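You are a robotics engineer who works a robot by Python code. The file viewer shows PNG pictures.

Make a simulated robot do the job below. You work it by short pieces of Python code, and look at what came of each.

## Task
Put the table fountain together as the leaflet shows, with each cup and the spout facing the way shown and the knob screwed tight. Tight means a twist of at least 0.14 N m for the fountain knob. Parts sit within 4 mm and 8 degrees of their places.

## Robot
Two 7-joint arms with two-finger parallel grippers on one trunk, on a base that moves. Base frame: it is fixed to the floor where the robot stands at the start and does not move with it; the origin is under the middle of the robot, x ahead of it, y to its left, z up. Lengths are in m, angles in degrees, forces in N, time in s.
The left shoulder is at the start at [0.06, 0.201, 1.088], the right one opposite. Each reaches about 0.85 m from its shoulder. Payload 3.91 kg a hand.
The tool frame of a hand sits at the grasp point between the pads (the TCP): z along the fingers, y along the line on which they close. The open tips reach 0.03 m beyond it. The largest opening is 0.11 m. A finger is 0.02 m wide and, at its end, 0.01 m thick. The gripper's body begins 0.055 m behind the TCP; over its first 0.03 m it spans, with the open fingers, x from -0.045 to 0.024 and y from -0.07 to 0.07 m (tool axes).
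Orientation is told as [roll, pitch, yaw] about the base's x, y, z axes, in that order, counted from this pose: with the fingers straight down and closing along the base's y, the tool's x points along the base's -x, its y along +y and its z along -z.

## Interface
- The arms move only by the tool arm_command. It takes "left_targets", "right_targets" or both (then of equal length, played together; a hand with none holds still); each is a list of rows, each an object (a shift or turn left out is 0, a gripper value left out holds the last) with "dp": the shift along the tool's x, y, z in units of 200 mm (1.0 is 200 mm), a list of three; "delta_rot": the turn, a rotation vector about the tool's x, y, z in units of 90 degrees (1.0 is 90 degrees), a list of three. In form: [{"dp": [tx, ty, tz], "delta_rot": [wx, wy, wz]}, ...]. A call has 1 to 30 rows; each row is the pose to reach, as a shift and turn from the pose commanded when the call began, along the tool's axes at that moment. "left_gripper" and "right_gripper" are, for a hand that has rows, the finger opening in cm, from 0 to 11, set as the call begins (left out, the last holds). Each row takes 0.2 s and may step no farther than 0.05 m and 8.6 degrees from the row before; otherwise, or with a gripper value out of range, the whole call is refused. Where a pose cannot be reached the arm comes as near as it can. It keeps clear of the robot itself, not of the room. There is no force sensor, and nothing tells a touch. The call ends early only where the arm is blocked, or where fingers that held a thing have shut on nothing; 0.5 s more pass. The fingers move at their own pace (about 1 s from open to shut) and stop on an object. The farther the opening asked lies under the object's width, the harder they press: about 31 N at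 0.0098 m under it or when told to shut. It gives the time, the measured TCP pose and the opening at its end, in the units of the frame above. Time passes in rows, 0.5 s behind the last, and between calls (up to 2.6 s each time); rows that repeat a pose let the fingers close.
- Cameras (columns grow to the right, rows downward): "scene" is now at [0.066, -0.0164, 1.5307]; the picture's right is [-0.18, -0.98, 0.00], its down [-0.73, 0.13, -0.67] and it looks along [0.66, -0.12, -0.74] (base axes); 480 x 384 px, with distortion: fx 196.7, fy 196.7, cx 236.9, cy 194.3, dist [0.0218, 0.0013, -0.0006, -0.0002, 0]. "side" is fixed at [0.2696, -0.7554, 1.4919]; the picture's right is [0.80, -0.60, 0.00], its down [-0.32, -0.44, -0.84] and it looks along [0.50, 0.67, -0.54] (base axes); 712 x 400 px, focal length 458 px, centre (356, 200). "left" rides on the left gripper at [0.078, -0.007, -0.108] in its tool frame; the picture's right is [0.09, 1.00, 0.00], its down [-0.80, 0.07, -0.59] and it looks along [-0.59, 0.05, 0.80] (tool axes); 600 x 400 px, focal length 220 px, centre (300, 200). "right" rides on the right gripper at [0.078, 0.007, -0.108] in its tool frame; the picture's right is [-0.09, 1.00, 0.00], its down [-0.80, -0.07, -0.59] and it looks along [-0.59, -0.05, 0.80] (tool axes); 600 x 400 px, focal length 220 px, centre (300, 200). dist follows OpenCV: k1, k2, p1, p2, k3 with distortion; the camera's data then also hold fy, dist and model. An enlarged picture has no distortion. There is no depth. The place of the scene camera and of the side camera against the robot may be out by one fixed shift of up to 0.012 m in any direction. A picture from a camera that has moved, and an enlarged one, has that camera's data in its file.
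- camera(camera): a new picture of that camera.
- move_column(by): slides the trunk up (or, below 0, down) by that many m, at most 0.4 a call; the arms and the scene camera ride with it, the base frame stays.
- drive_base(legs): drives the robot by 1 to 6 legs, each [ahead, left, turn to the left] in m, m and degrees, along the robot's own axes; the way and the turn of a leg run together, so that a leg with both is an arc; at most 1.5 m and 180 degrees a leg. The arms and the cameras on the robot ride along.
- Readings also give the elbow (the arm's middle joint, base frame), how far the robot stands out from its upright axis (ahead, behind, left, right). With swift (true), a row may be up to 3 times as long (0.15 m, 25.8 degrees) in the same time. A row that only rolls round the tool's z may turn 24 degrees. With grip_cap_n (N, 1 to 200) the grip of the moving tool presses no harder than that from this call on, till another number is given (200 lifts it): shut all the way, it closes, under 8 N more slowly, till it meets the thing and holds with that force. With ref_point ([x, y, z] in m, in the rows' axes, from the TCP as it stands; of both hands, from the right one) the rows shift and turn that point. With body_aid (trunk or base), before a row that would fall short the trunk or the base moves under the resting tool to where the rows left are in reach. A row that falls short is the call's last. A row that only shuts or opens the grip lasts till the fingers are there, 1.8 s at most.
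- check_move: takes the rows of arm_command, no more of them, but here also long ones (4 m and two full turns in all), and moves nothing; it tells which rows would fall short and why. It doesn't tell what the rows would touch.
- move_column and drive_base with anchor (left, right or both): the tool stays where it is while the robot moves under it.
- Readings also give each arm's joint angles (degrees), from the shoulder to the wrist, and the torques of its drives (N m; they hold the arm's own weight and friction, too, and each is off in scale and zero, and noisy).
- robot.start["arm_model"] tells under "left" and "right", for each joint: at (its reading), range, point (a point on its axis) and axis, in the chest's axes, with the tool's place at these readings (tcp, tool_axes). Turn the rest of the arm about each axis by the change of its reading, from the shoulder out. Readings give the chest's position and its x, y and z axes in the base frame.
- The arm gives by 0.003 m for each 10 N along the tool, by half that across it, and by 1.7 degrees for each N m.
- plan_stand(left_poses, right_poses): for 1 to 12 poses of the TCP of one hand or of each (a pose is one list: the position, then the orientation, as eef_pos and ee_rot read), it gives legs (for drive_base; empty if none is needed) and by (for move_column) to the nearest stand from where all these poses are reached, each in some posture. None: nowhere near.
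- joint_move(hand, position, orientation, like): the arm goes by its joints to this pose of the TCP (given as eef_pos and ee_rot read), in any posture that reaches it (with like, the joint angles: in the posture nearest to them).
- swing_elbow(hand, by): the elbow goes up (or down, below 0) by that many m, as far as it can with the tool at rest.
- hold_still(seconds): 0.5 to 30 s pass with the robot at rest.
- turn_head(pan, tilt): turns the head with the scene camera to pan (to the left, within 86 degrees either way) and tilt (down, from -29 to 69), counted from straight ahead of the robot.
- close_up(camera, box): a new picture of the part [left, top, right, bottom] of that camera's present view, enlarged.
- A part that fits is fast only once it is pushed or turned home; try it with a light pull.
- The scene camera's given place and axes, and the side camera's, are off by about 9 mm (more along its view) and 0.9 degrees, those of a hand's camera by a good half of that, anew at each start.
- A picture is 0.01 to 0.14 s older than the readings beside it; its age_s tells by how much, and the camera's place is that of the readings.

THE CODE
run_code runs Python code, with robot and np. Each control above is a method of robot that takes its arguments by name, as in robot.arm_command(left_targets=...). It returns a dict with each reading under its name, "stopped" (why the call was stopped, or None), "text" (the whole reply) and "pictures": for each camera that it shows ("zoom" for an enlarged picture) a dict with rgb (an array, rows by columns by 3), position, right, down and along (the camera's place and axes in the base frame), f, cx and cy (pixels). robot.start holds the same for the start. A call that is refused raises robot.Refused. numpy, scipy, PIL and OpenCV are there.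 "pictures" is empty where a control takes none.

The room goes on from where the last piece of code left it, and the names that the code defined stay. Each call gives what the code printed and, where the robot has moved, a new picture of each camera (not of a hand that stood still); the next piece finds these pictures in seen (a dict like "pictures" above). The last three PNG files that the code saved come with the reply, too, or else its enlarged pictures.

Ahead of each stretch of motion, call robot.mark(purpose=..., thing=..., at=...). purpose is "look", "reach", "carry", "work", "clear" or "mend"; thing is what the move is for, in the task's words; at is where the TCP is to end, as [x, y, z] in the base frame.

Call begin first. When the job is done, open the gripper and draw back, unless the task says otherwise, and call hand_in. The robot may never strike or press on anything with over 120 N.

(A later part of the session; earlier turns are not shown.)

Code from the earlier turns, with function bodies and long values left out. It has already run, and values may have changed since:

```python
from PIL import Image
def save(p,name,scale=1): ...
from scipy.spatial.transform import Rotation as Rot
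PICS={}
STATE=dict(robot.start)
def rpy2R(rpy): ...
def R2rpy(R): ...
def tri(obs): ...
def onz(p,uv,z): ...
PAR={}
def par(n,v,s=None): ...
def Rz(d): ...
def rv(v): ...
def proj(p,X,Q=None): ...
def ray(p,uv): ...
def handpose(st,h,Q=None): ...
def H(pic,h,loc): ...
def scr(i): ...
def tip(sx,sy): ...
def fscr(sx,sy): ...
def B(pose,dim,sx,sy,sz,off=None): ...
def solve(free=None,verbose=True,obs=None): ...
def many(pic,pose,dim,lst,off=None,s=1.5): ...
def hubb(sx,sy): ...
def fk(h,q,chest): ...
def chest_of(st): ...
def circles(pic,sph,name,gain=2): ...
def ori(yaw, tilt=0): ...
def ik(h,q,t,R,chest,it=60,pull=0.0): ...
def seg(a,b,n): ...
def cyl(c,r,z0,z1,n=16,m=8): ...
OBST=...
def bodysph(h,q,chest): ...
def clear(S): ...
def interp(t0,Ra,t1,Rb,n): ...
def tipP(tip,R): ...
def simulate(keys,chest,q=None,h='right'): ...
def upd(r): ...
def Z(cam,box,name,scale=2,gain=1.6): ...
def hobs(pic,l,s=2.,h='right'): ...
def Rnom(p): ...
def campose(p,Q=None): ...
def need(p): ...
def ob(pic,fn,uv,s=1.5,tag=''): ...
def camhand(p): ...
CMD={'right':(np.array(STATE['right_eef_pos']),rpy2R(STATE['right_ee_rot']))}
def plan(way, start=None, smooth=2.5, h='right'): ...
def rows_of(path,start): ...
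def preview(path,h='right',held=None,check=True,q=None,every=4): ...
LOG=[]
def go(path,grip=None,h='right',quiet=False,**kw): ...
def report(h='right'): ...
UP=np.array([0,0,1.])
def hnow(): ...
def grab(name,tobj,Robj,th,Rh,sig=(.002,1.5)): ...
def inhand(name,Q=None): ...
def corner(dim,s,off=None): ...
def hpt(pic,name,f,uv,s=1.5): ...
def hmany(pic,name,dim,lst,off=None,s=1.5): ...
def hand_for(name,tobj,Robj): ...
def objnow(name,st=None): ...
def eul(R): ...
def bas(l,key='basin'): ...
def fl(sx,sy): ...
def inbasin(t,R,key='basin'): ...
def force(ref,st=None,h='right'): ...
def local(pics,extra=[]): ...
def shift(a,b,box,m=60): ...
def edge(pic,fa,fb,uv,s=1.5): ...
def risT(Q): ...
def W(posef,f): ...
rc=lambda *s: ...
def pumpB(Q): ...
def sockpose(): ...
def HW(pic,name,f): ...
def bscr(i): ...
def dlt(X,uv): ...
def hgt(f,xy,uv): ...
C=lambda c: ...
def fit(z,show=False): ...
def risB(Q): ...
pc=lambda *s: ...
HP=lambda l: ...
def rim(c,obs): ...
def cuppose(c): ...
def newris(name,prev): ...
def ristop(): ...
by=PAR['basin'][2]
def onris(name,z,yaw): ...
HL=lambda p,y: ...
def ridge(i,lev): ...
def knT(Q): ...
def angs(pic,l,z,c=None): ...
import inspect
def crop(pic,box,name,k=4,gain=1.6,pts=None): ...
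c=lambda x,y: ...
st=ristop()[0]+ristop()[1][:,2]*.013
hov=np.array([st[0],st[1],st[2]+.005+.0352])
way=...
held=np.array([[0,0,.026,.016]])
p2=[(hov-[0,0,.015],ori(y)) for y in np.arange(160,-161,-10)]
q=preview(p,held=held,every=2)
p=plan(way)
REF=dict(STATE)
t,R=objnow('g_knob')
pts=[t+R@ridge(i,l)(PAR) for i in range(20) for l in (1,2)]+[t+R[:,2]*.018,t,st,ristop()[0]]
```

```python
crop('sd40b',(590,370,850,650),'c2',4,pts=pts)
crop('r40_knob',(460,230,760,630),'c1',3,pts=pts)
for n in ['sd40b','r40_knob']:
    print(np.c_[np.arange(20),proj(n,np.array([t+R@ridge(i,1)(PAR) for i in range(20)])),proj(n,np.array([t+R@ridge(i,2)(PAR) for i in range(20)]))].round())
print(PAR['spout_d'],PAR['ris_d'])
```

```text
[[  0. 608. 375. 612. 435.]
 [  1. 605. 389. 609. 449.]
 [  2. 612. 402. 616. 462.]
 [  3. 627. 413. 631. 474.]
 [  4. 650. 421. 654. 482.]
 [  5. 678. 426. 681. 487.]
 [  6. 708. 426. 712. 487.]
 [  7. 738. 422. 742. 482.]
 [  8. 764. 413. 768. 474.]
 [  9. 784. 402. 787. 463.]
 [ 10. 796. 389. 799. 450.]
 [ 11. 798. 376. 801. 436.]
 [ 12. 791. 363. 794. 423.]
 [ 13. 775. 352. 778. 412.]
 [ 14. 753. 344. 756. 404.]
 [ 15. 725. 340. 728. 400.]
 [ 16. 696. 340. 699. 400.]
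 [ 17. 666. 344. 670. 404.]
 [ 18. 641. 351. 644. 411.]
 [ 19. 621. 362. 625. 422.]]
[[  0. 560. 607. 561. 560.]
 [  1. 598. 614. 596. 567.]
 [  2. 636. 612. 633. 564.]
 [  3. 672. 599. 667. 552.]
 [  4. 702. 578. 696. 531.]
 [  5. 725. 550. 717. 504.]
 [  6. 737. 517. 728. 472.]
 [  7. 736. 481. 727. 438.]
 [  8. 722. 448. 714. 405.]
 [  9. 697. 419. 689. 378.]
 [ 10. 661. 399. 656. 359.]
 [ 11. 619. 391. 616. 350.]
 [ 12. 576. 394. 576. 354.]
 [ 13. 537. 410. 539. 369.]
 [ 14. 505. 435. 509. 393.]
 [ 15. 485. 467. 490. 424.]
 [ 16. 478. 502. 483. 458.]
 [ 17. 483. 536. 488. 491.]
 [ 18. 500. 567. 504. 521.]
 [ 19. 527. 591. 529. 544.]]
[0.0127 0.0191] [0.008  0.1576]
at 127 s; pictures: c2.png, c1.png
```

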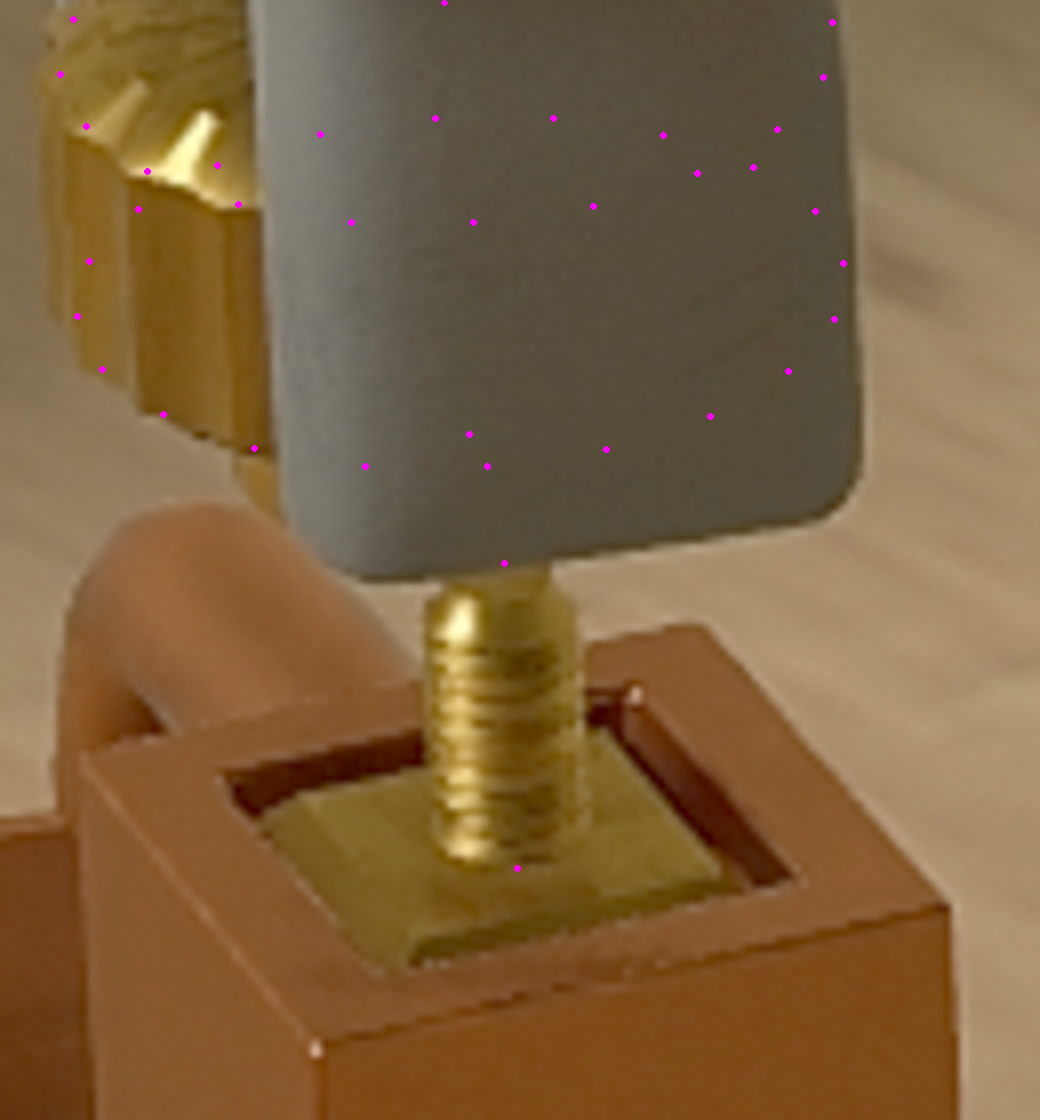

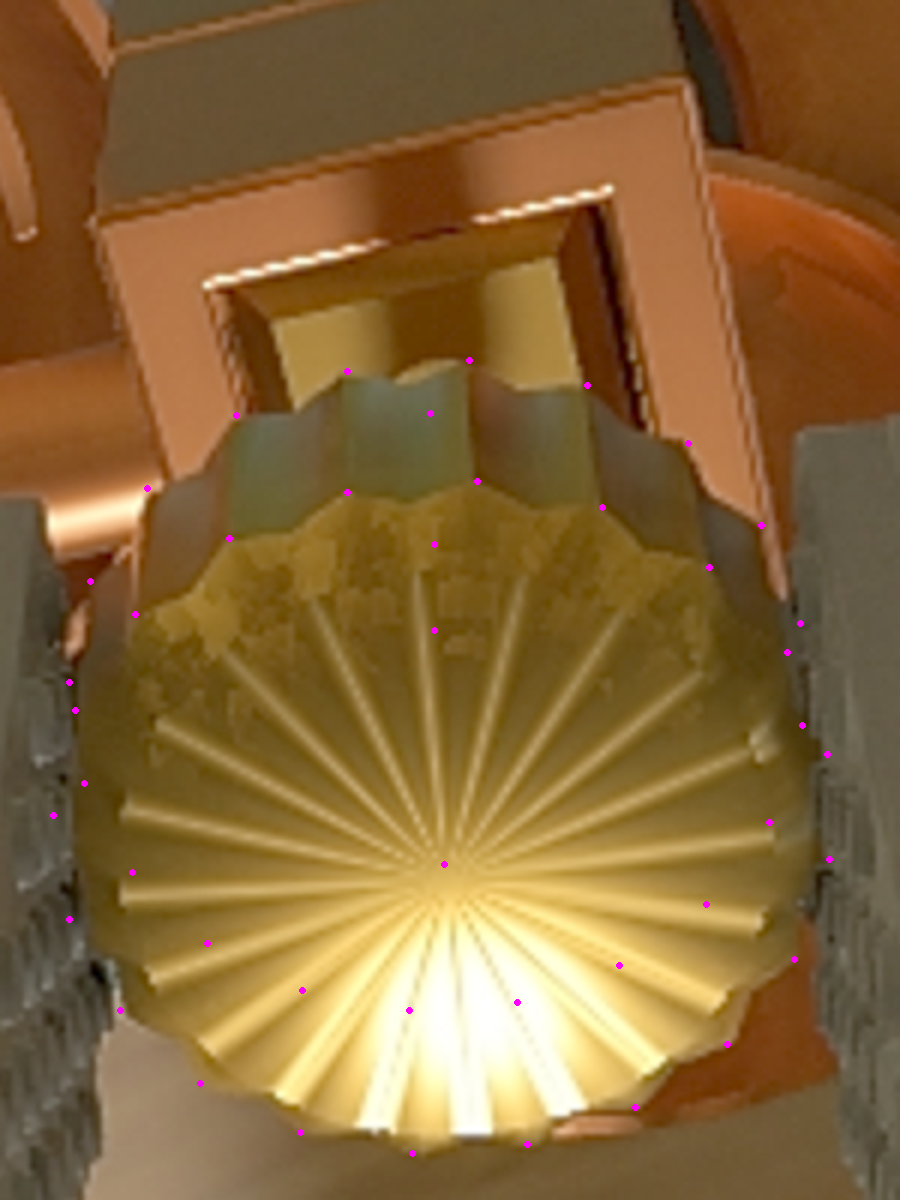

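```python
par('studB',[.6503,-.1268,1.0955],[.003,.003,.002])
par('spT',[.6503,-.1268,1.0955,by],[.003,.003,.002,4])
spc=lambda sx,sy,n='spT':(lambda Q:Q[n][:3]+Rz(Q[n][3])@np.array([sx*Q['spout_d'][0],sy*Q['spout_d'][0],0]))
for sx in (-1,1):
  for sy in (-1,1): print(sx,sy,[proj(n,np.array([spc(sx,sy)(PAR)])).round(1) for n in ['sc40_knob','sd40b','r40_knob']])
cs=lambda x,y:(590+x/4,370+y/4); cr=lambda x,y:(460+x/3,230+y/3); cc=lambda x,y:(370+x/4,330+y/4)
for s_,uv in [((-1,-1),cs(316,1048)),((1,-1),cs(950,903)),((1,1),cs(700,621)),((-1,1),cs(79,756))]: ob('sd40b',spc(*s_),uv,1)
for s_,uv in [((-1,-1),cc(668,690)),((-1,1),cc(292,726)),((1,1),cc(234,468))]: ob('sc40_knob',spc(*s_),uv,1)
for s_,uv in [((1,1),cr(92,220)),((1,-1),cr(692,80))]: ob('r40_knob',spc(*s_),uv,1.5)
ob('sd40b',lambda Q:Q['studB'],cs(514,835),1);ob('sd40b',lambda Q:Q['studB']+UP*.0088,cs(502,612),1.5)
ob('sc40_knob',lambda Q:Q['studB'],cc(448,578),1)
hobs('sc40_knob',[(bscr(-2),(287,158.5)),(bscr(-1),(379,158.7)),(bscr(1),(605,160)),(bscr(2),(697.5,160.5))],1)
for i,l,uv in [(2,1,cs(68,133)),(3,1,cs(130,177)),(4,1,cs(222,209)),(3,2,cs(141,413)),(4,2,cs(236,450)),(2,2,cs(80,368))]: hpt('sd40b','g_knob',ridge(i,l),uv,1.2)
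for i,l,uv in [(13,2,cr(236,418)),(12,2,cr(346,375)),(11,2,cr(467,364)),(10,2,cr(586,389)),(9,2,cr(686,447)),(13,1,cr(228,541)),(12,1,cr(346,496)),(11,1,cr(475,485)),(10,1,cr(601,511)),(9,1,cr(707,570)),(1,1,cr(412,1155)),(19,1,cr(200,1084))]: hpt('r40_knob','g_knob',ridge(i,l),uv,1.5)
hpt('r40_knob','g_knob',lambda Q:np.array([0,0,.018]),cr(447,876),2)
hpt('sc40_knob','g_knob',lambda Q:np.array([0,0,.018]),cc(452,182),1.5)
local(['sd40b','sc40_knob','r40_knob'],['studB','spT','g_knob'])
th,Rh=hnow();tk,Rk=objnow('g_knob')
print('knob base',tk,'axis',Rk[:,2],'minus stud mm',((tk-PAR['studB'])*1000).round(2))
```

```text
-1 -1 [array([[533.9, 501.2]]), array([[671.3, 629.1]]), array([[719.2, 438.8]])]
-1 1 [array([[438.6, 509.5]]), array([[612.3, 555.5]]), array([[536.3, 477. ]])]
1 -1 [array([[518.5, 437.7]]), array([[829.9, 594.2]]), array([[685.4, 258.8]])]
1 1 [array([[425.7, 445.7]]), array([[767.9, 522.2]]), array([[486.4, 304.4]])]
studB [ 0.6498 -0.1269  1.0952] +- [0.0004 0.0006 0.0004]
spT [  0.6497  -0.127    1.0953 -11.579 ] +- [0.0003 0.0005 0.0003 0.2565]
g_knob [-0.0008 -0.0001  0.0362  0.3272  0.0928 -0.0218] +- [0.0002 0.0001 0.0002 0.4618 0.3984 0.2682]
rms 0.5985661396055034
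true hand [ 0.6495 -0.1257  1.1479] [  0.0014   0.1096 160.1459] minus cmd mm [-0.9  0.7  0.5] [-0.04 -0.1   0.15]
knob base [ 0.6489 -0.1253  1.1117] axis [-0.0047 -0.0042  1.    ] minus stud mm [-0.93  1.57 16.52]
at 127 s; pictures: none, as the robot has not moved
```

```python
c0=CMD['right'][0].copy();R0=ori(160)
d=np.array([.0008,-.0015,0])
p=plan([(c0+d-[0,0,.003],R0,.003),(c0+d-[0,0,.009],R0,.002)],smooth=1.5)
r=go(p)
print(force(REF))
Z('right',[200,90,410,230],'r41_knob')
Z('side',[258,120,378,187],'sd41_knob')
Z('scene',[205,135,285,199],'sc41_knob')
```

```text
t 128.5 pos [0.6499, -0.128, 1.1391] [0.0, 0.3, 160.1] err mm [-1.3 -0.2  0.7] deg [ -0.42   0.07 160.1 ] gap 0.0265
  q [28.1, -6.5, -8.0, 96.7, -17.6, 77.8, -158.6] tq [-0.98, -7.76, 1.62, -5.76, -0.04, -0.12, -0.02] elbow [0.3437, -0.1378, 1.4091] chest z 1.0873
[ 0.1 -0.2  0.2]
at 129 s; pictures: scene, right, side, r41_knob.png, sd41_knob.png, sc41_knob.png
```

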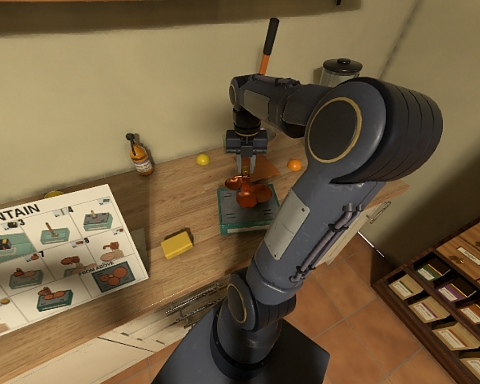

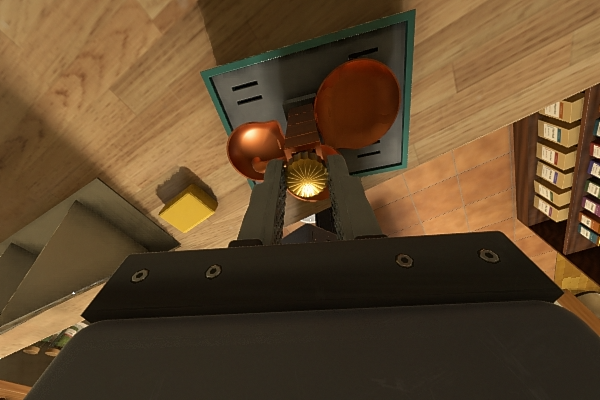

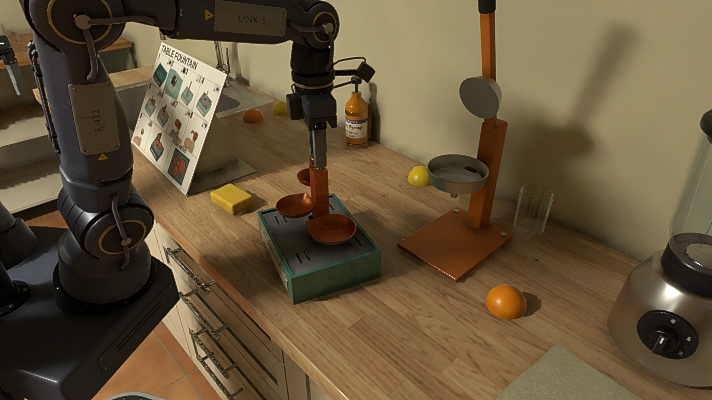

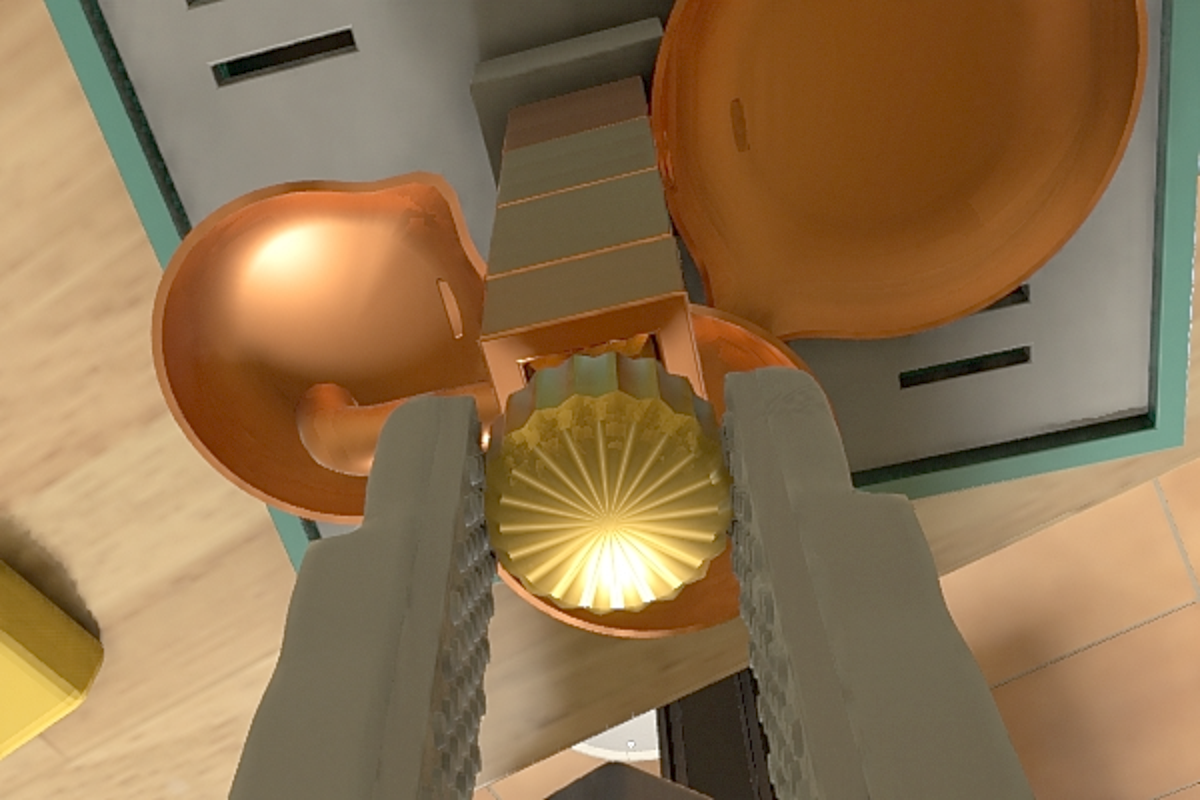

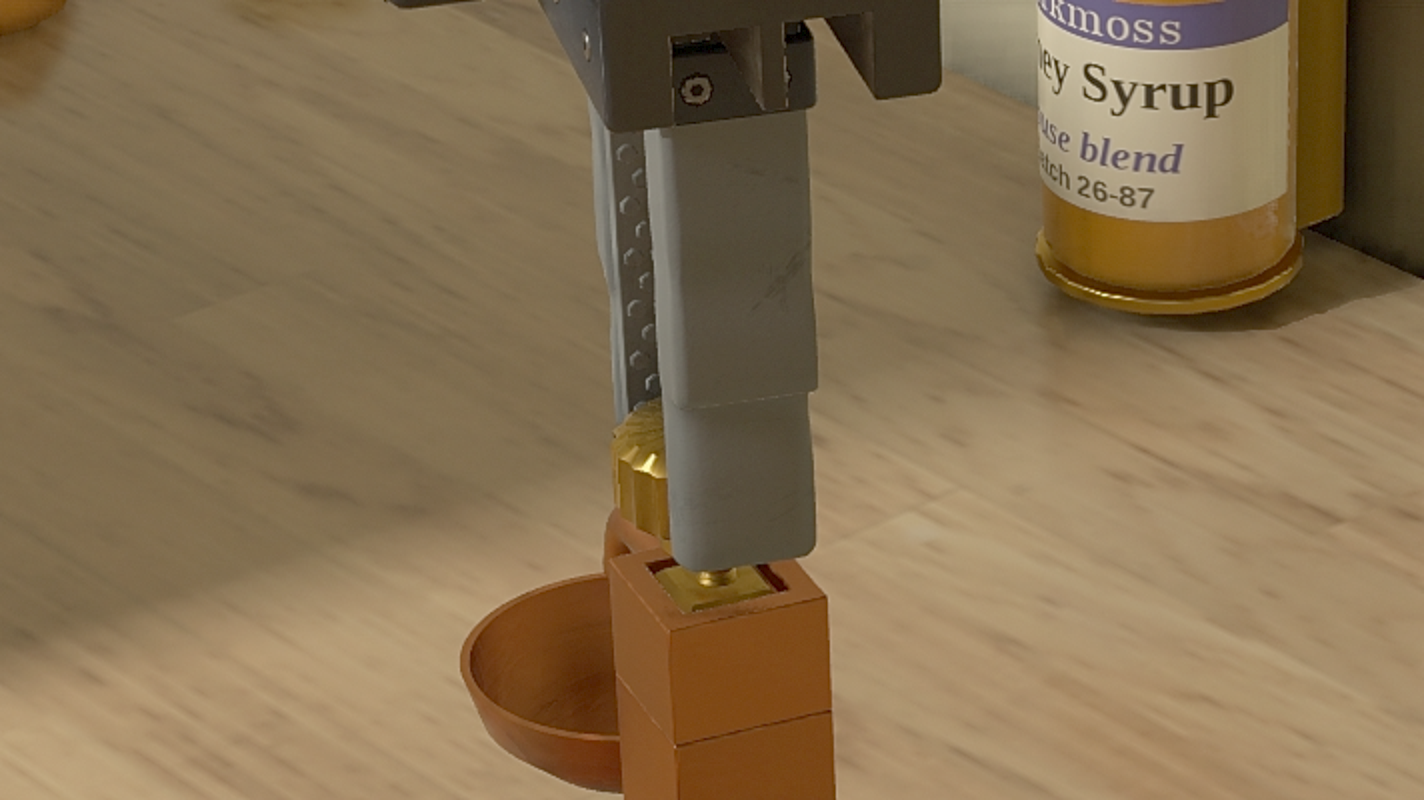

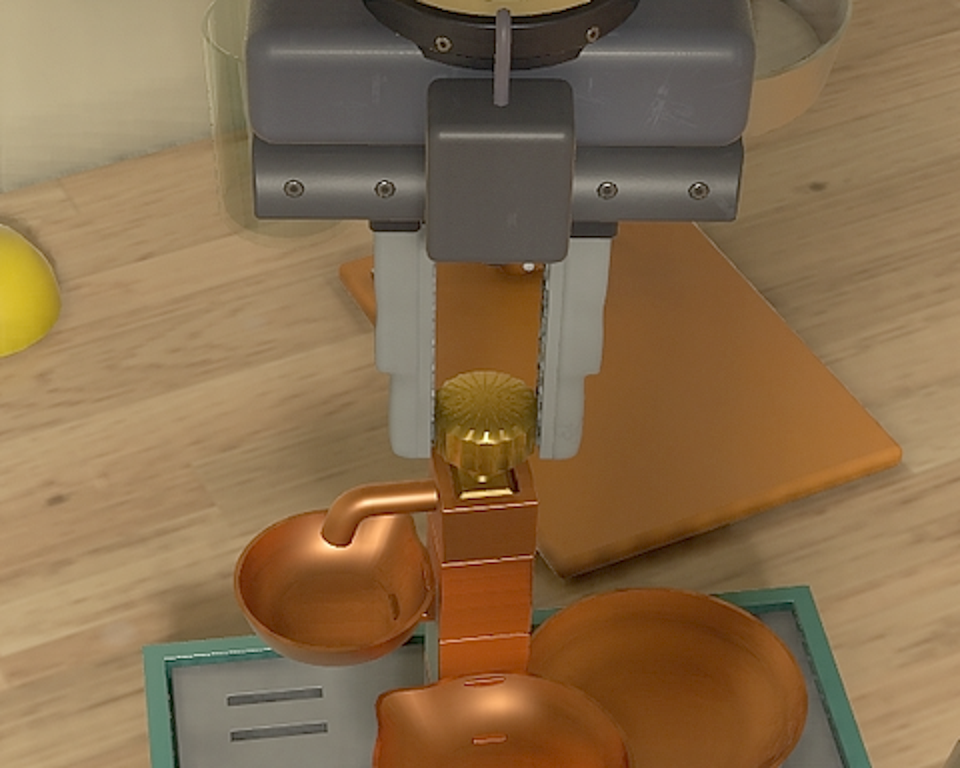

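```python
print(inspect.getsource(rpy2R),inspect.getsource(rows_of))
R0=np.diag([-1.,1,-1])
print(np.abs(ori(160)-CMD['right'][1]).max(), R2rpy(CMD['right'][1]))
import types
def names(co):
    s=set(co.co_names)
    for k in co.co_consts:
        if isinstance(k,types.CodeType): s|=names(k)
    return s
mine={'c','d','p','q','t','R','l','g','u','st','cs','cr','cc','crop','pts','held','way','hov','REF','th','Rh','tk','c0','f','n','o','s','p2','spc','r','zt'}
for k_,v_ in list(globals().items()):
    if isinstance(v_,types.FunctionType) and v_.__globals__ is globals():
        x_=names(v_.__code__)&mine
        if x_: print(k_,x_)
print('side finger',shift('sd40b','sd41_knob',(600,300,815,470),80),'spout',shift('sd40b','sd41_knob',(600,600,850,780)))
print('scene knob',shift('sc40_knob','sc41_knob',(380,330,590,435)),'spout',shift('sc40_knob','sc41_knob',(320,495,545,650)))
print('hand cam knob',shift('r40_knob','r41_knob',(520,420,700,590)))
for n in ['sd40b','sc40_knob']:
    print(n,(proj(n,tk+UP*.012+np.eye(3)*.001)-proj(n,np.array([tk+UP*.012]))).round(2))
```

```text
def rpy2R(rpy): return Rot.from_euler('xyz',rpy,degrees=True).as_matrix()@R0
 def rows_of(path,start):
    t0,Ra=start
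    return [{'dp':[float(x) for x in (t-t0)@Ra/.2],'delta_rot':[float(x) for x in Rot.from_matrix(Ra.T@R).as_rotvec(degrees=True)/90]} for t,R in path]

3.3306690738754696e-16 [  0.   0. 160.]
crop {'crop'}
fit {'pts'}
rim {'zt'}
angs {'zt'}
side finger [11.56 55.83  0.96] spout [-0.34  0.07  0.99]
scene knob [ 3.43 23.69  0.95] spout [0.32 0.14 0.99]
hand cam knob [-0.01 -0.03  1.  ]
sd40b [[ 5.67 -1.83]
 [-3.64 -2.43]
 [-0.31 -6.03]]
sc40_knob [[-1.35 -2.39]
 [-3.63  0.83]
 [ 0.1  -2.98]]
at 129 s; pictures: none, as the robot has not moved
```

```python
REF=dict(STATE)
c1=CMD['right'][0].copy()
robot.mark(purpose='work',thing='fountain knob',at=[float(v) for v in c1-[0,0,.0076]])
r=go(plan([(c1-[0,0,.0035],ori(160),.0015)],smooth=1))
print(force(REF))
def snap(k):
    Z('right',[200,90,410,230],'r%d_knob'%k);Z('side',[258,120,378,187],'sd%d_knob'%k);Z('scene',[205,135,285,199],'sc%d_knob'%k)
snap(42)
print('side finger',shift('sd41_knob','sd42_knob',(612,356,825,500),80),'spout',shift('sd40b','sd42_knob',(600,640,850,780)))
print('scene knob',shift('sc41_knob','sc42_knob',(380,350,590,445)),'spout',shift('sc40_knob','sc42_knob',(320,510,545,650)))
print('hand cam knob',shift('r40_knob','r42_knob',(520,420,700,590)))
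```

```text
t 129.4 pos [0.6503, -0.1278, 1.1391] [-0.1, 0.3, 160.1] err mm [-0.9  0.   4.2] deg [-0.01 -0.32  0.1 ] gap 0.0265
  q [28.2, -6.4, -8.2, 97.0, -17.4, 77.3, -158.7] tq [-1.0, -6.37, 1.44, -5.49, -0.2, 0.02, -0.01] elbow [0.3437, -0.1378, 1.4091] chest z 1.0873
[0.4 0.6 1.9]
side finger [ 1.97 13.83  0.98] spout [-0.58  0.22  0.99]
scene knob [1.24 6.01 0.96] spout [0.45 0.18 0.98]
hand cam knob [-0.05 -0.18  1.  ]
at 129 s; pictures: scene, side, r42_knob.png, sd42_knob.png, sc42_knob.png
```

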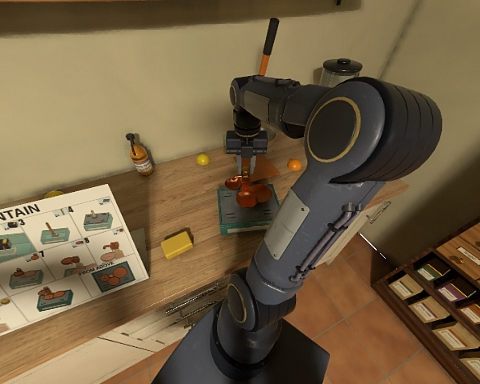

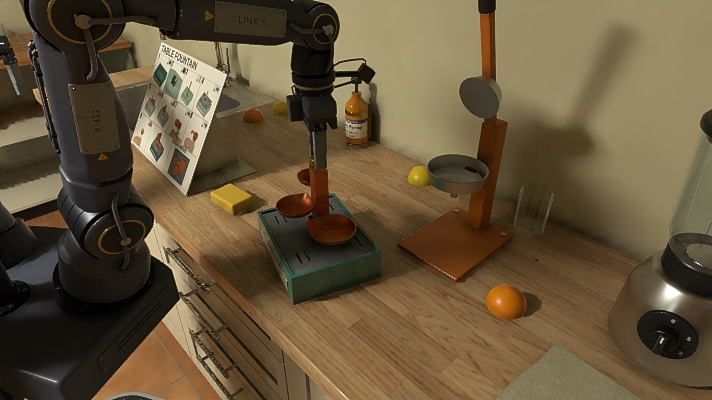

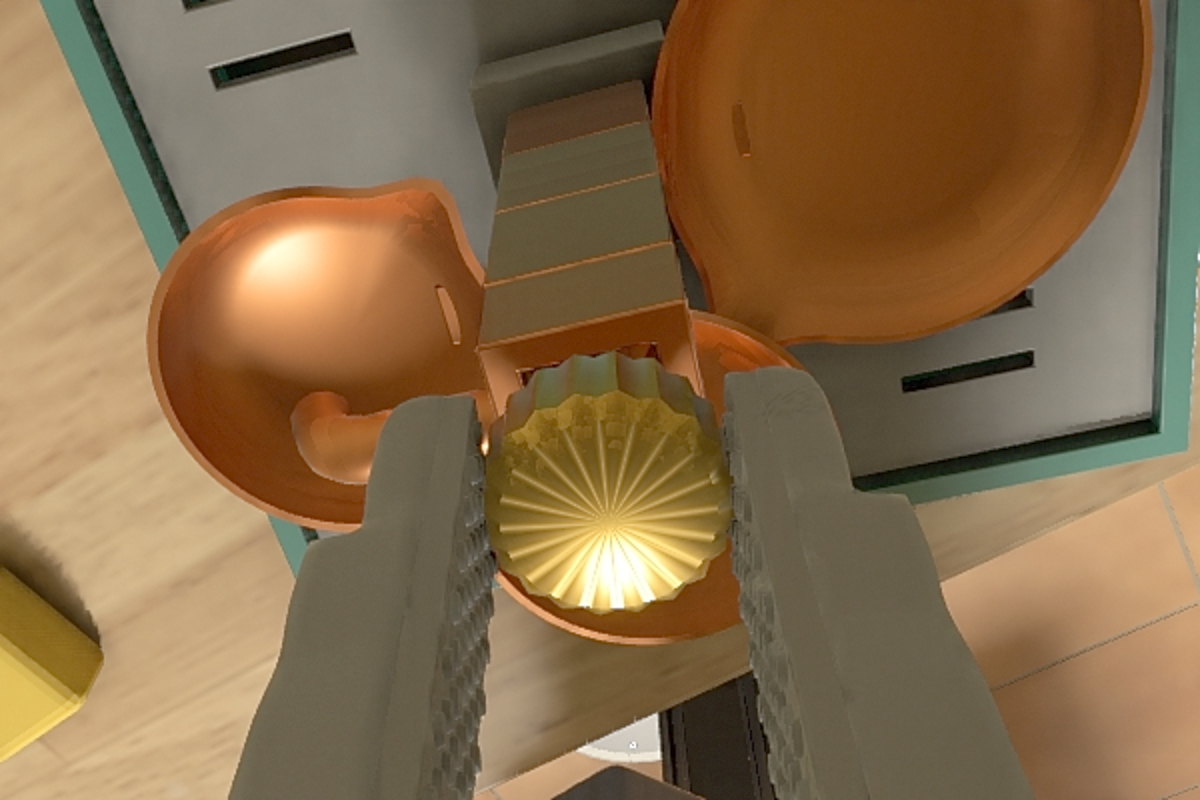

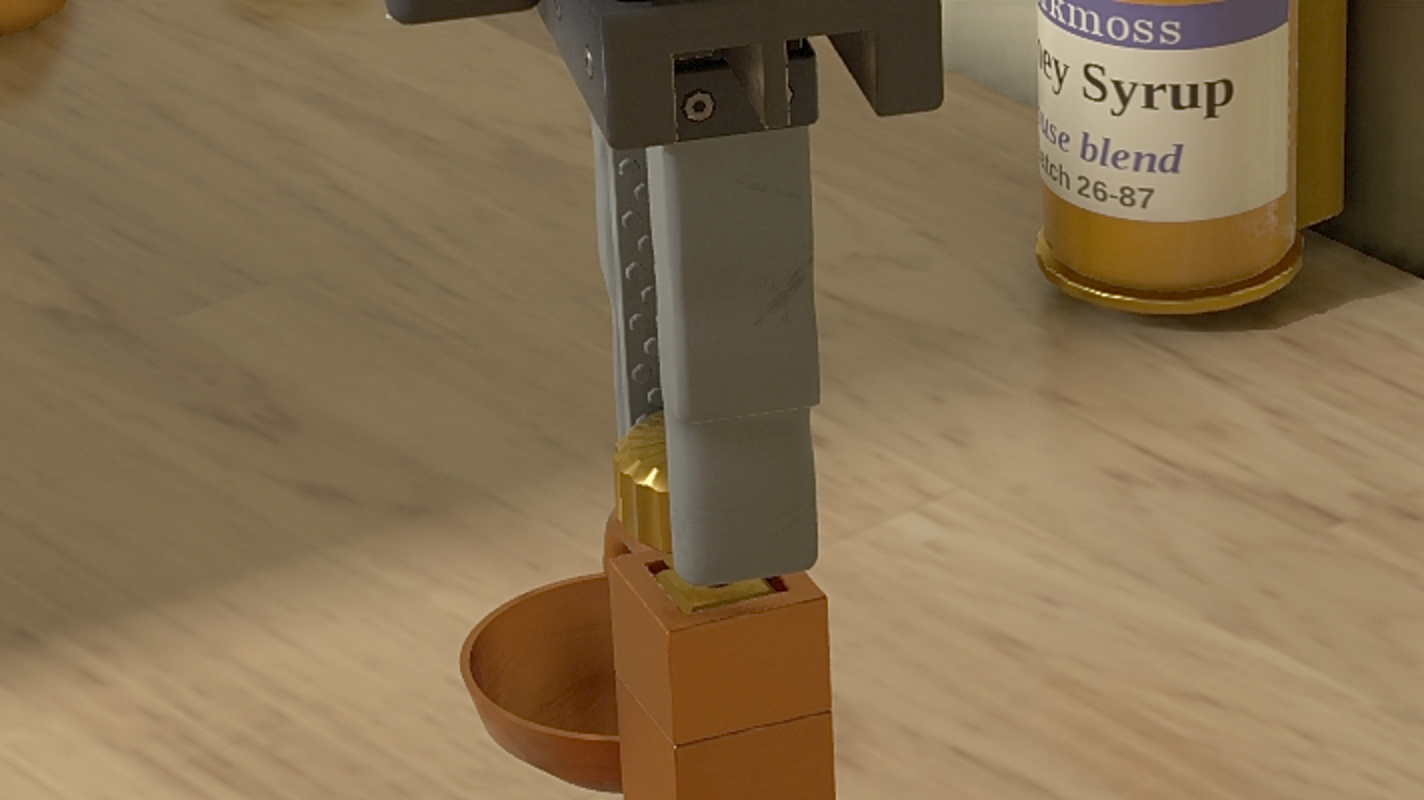

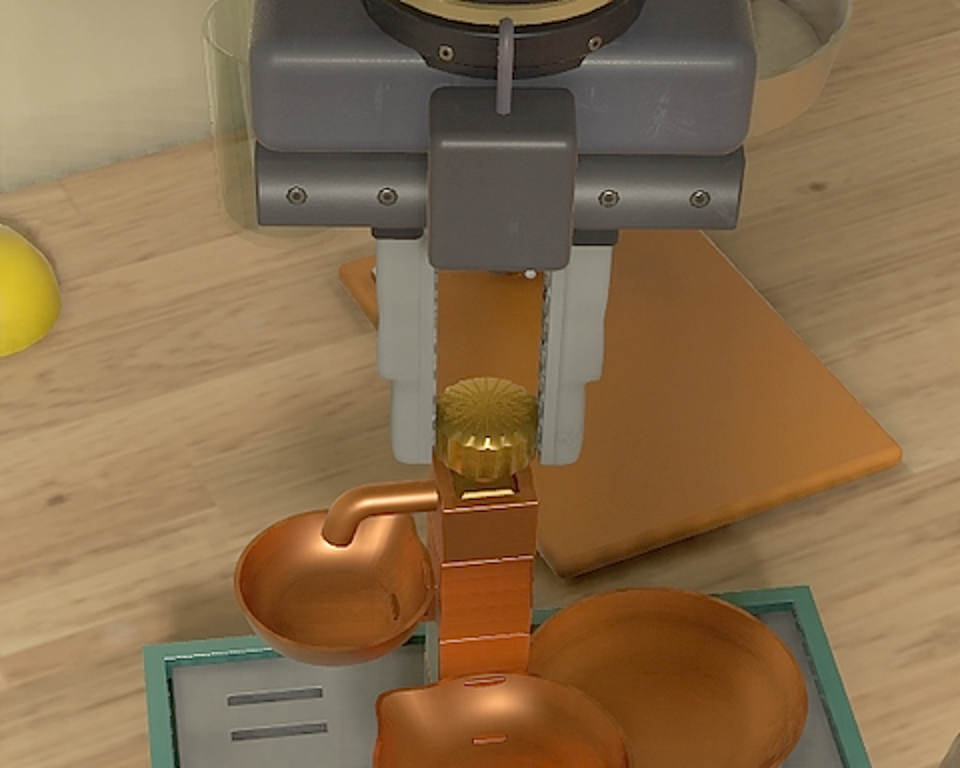

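```python
def rollrows(deg,dz=0,step=16,dxy=(0,0),ease=2):
    n=int(np.ceil(abs(deg)/step))+ease
    w=np.ones(n)
    for i in range(min(ease,n//2)): w[i]=w[-1-i]=(i+1)/(ease+1)
    s_=np.cumsum(w)/w.sum();t0,Ra=CMD['right'];D=np.array([dxy[0],dxy[1],dz])
    rows=[{'dp':[float(x) for x in (D*f)@Ra/.2],'delta_rot':[0.,0.,float(deg*f/90)]} for f in s_]
    return rows,(t0+D,Ra@Rot.from_rotvec([0,0,deg],degrees=True).as_matrix())
def roll(deg,dz=0,step=16,dxy=(0,0),ease=2,**kw):
    rows,end=rollrows(deg,dz,step,dxy,ease)
    r=upd(robot.arm_command(right_targets=rows,**kw));CMD['right']=end;LOG.append((end,dict(STATE)))
    if r['stopped']: print('STOPPED',r['text']);raise RuntimeError('stopped')
    report('right');print('  F',force(REF),'room',STATE["right joints allow a turn about the tool's z of"]);return r
rows,end=rollrows(318,-.0018)
chk=robot.check_move(right_targets=rows)['text'];print(len(rows),chk)
if 'every row is in reach' in chk:
    r=roll(318,-.0018,grip_cap_n=12,right_gripper=0)
    snap(43)
    print('spout',shift('sd40b','sd43_knob',(600,640,850,780)),shift('sc40_knob','sc43_knob',(320,510,545,650)),'basin',shift('sc40_knob','sc43_knob',(120,660,340,760)))
    print('hand cam knob',shift('r40_knob','r43_knob',(520,420,700,590)))
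```

```text
22 every row is in reach
t 134.2 pos [0.6493, -0.1283, 1.1353] [0.1, -0.2, -157.8] err mm [-1.9 -0.5  2.2] deg [-0.17  0.15  0.2 ] gap 0.0265
  q [43.9, -6.2, 5.8, 97.1, -15.5, 76.8, 157.4] tq [-0.61, -7.77, 1.12, -4.5, -0.05, -0.03, 0.08] elbow [0.3444, -0.1268, 1.4116] chest z 1.0873
  F [0.6 0.2 2.6] room [10.0, -330.0]
spout [-4.94  0.05  0.97] [-0.31  1.01  0.92] basin [ 0.28 -0.06  0.99]
hand cam knob [-47.21   4.87   0.73]
at 134 s; pictures: scene, right, side, r43_knob.png, sd43_knob.png, sc43_knob.png
```

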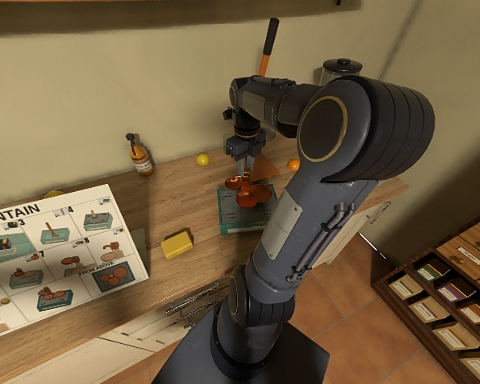

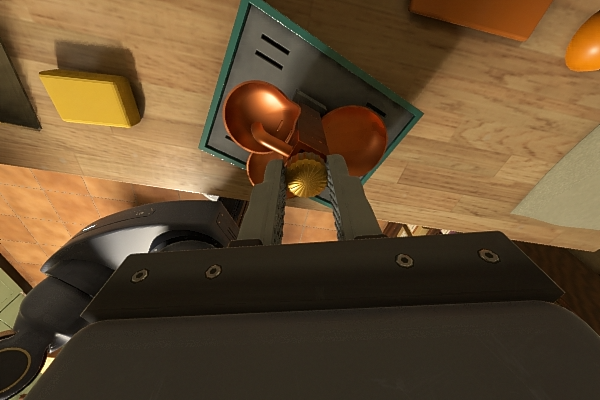

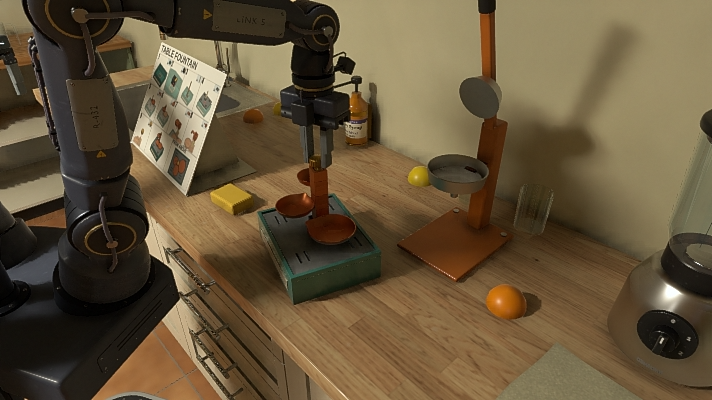

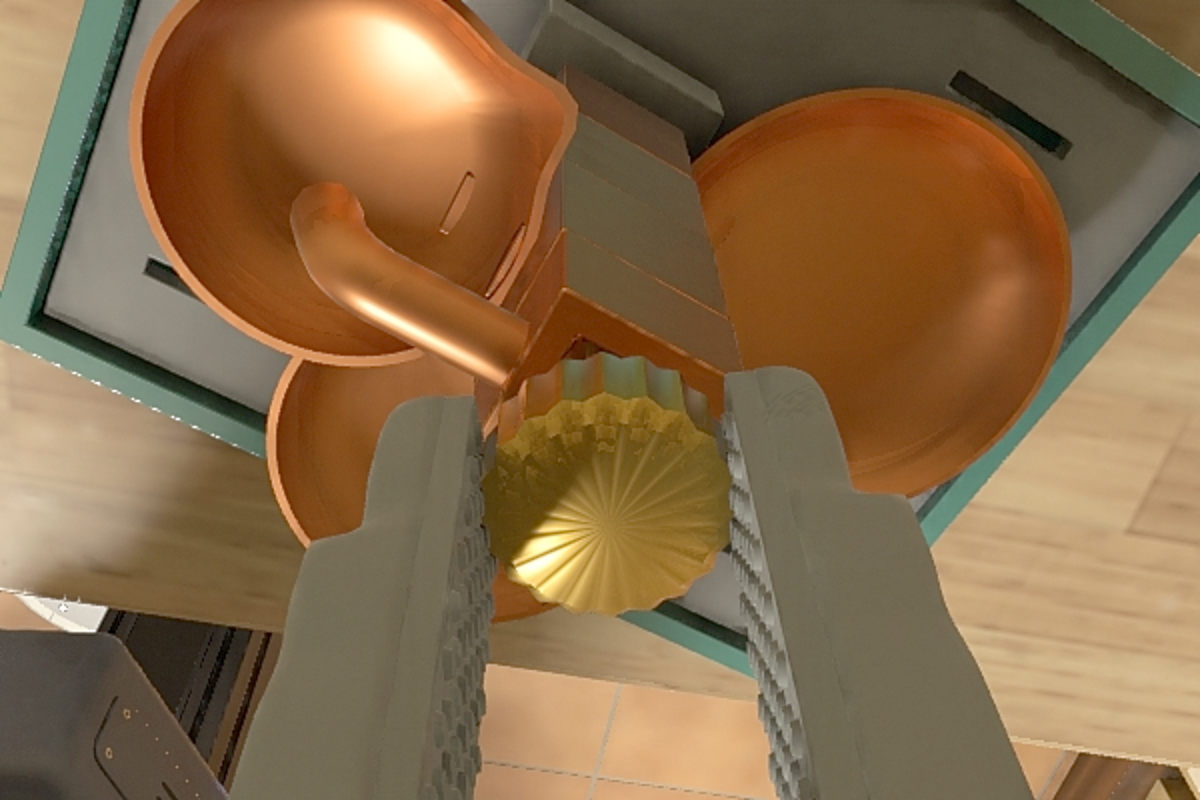

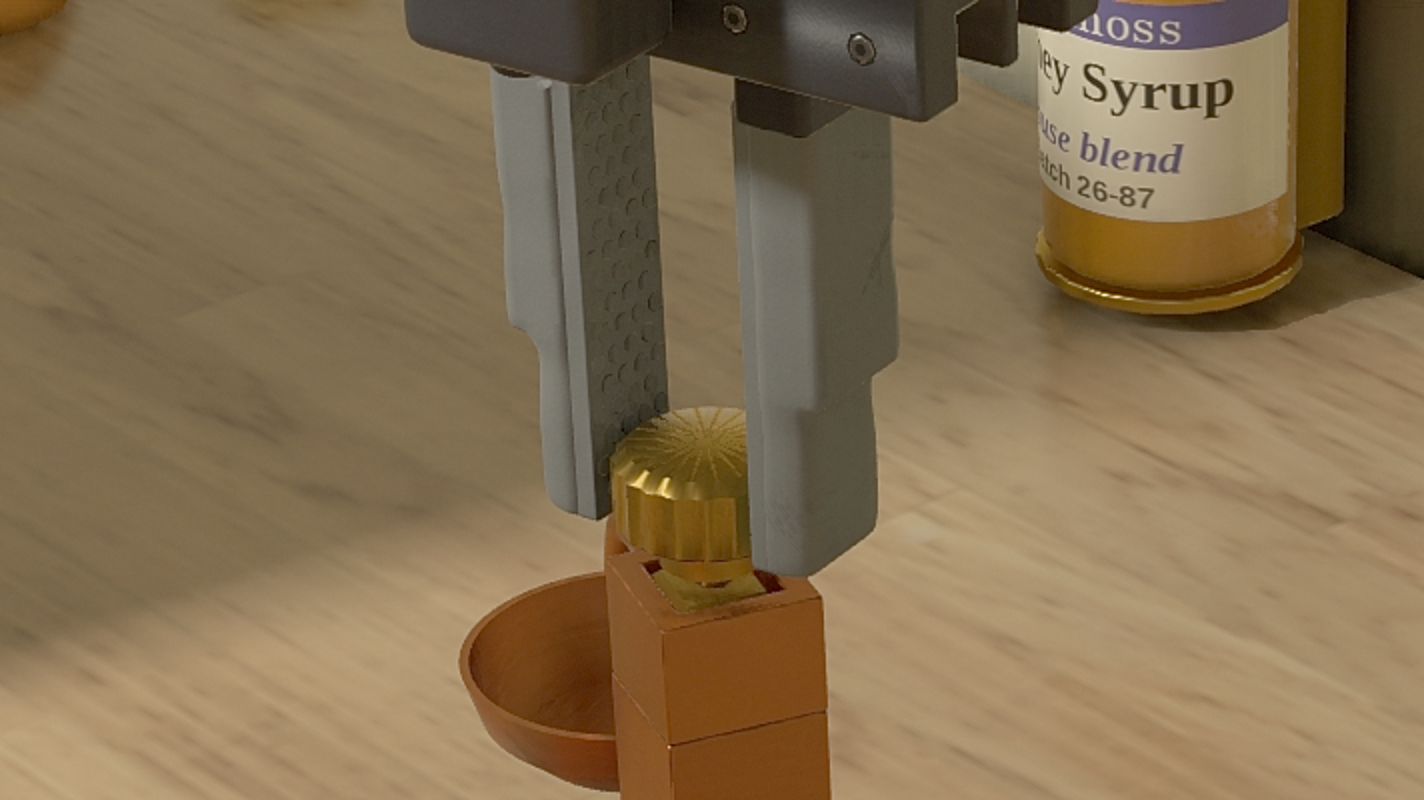

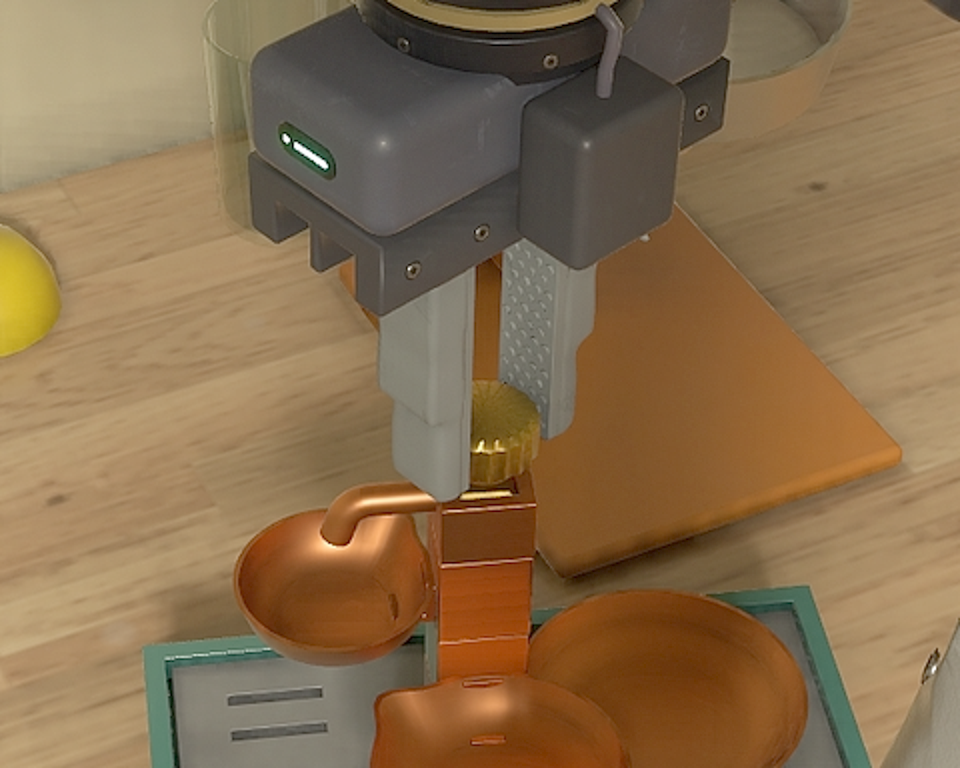

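```python
def pair(names,box,out,k=4,gain=1.8):
    ims=[Image.fromarray((255*(PICS[n]['rgb']/255.)**(1/gain)).astype(np.uint8)).crop(box).resize(((box[2]-box[0])*k,(box[3]-box[1])*k),Image.BICUBIC) for n in names]
    Image.fromarray(np.hstack([np.array(i) for i in ims])).save(out+'.png')
pair(['sd42_knob','sd43_knob'],(590,390,800,650),'c1',4)
pair(['r42_knob','r43_knob'],(470,270,750,630),'c2',3)
pair(['sc42_knob','sc43_knob'],(420,360,560,520),'c3',5)
```

```text
at 134 s; pictures: c1.png, c2.png, c3.png
```

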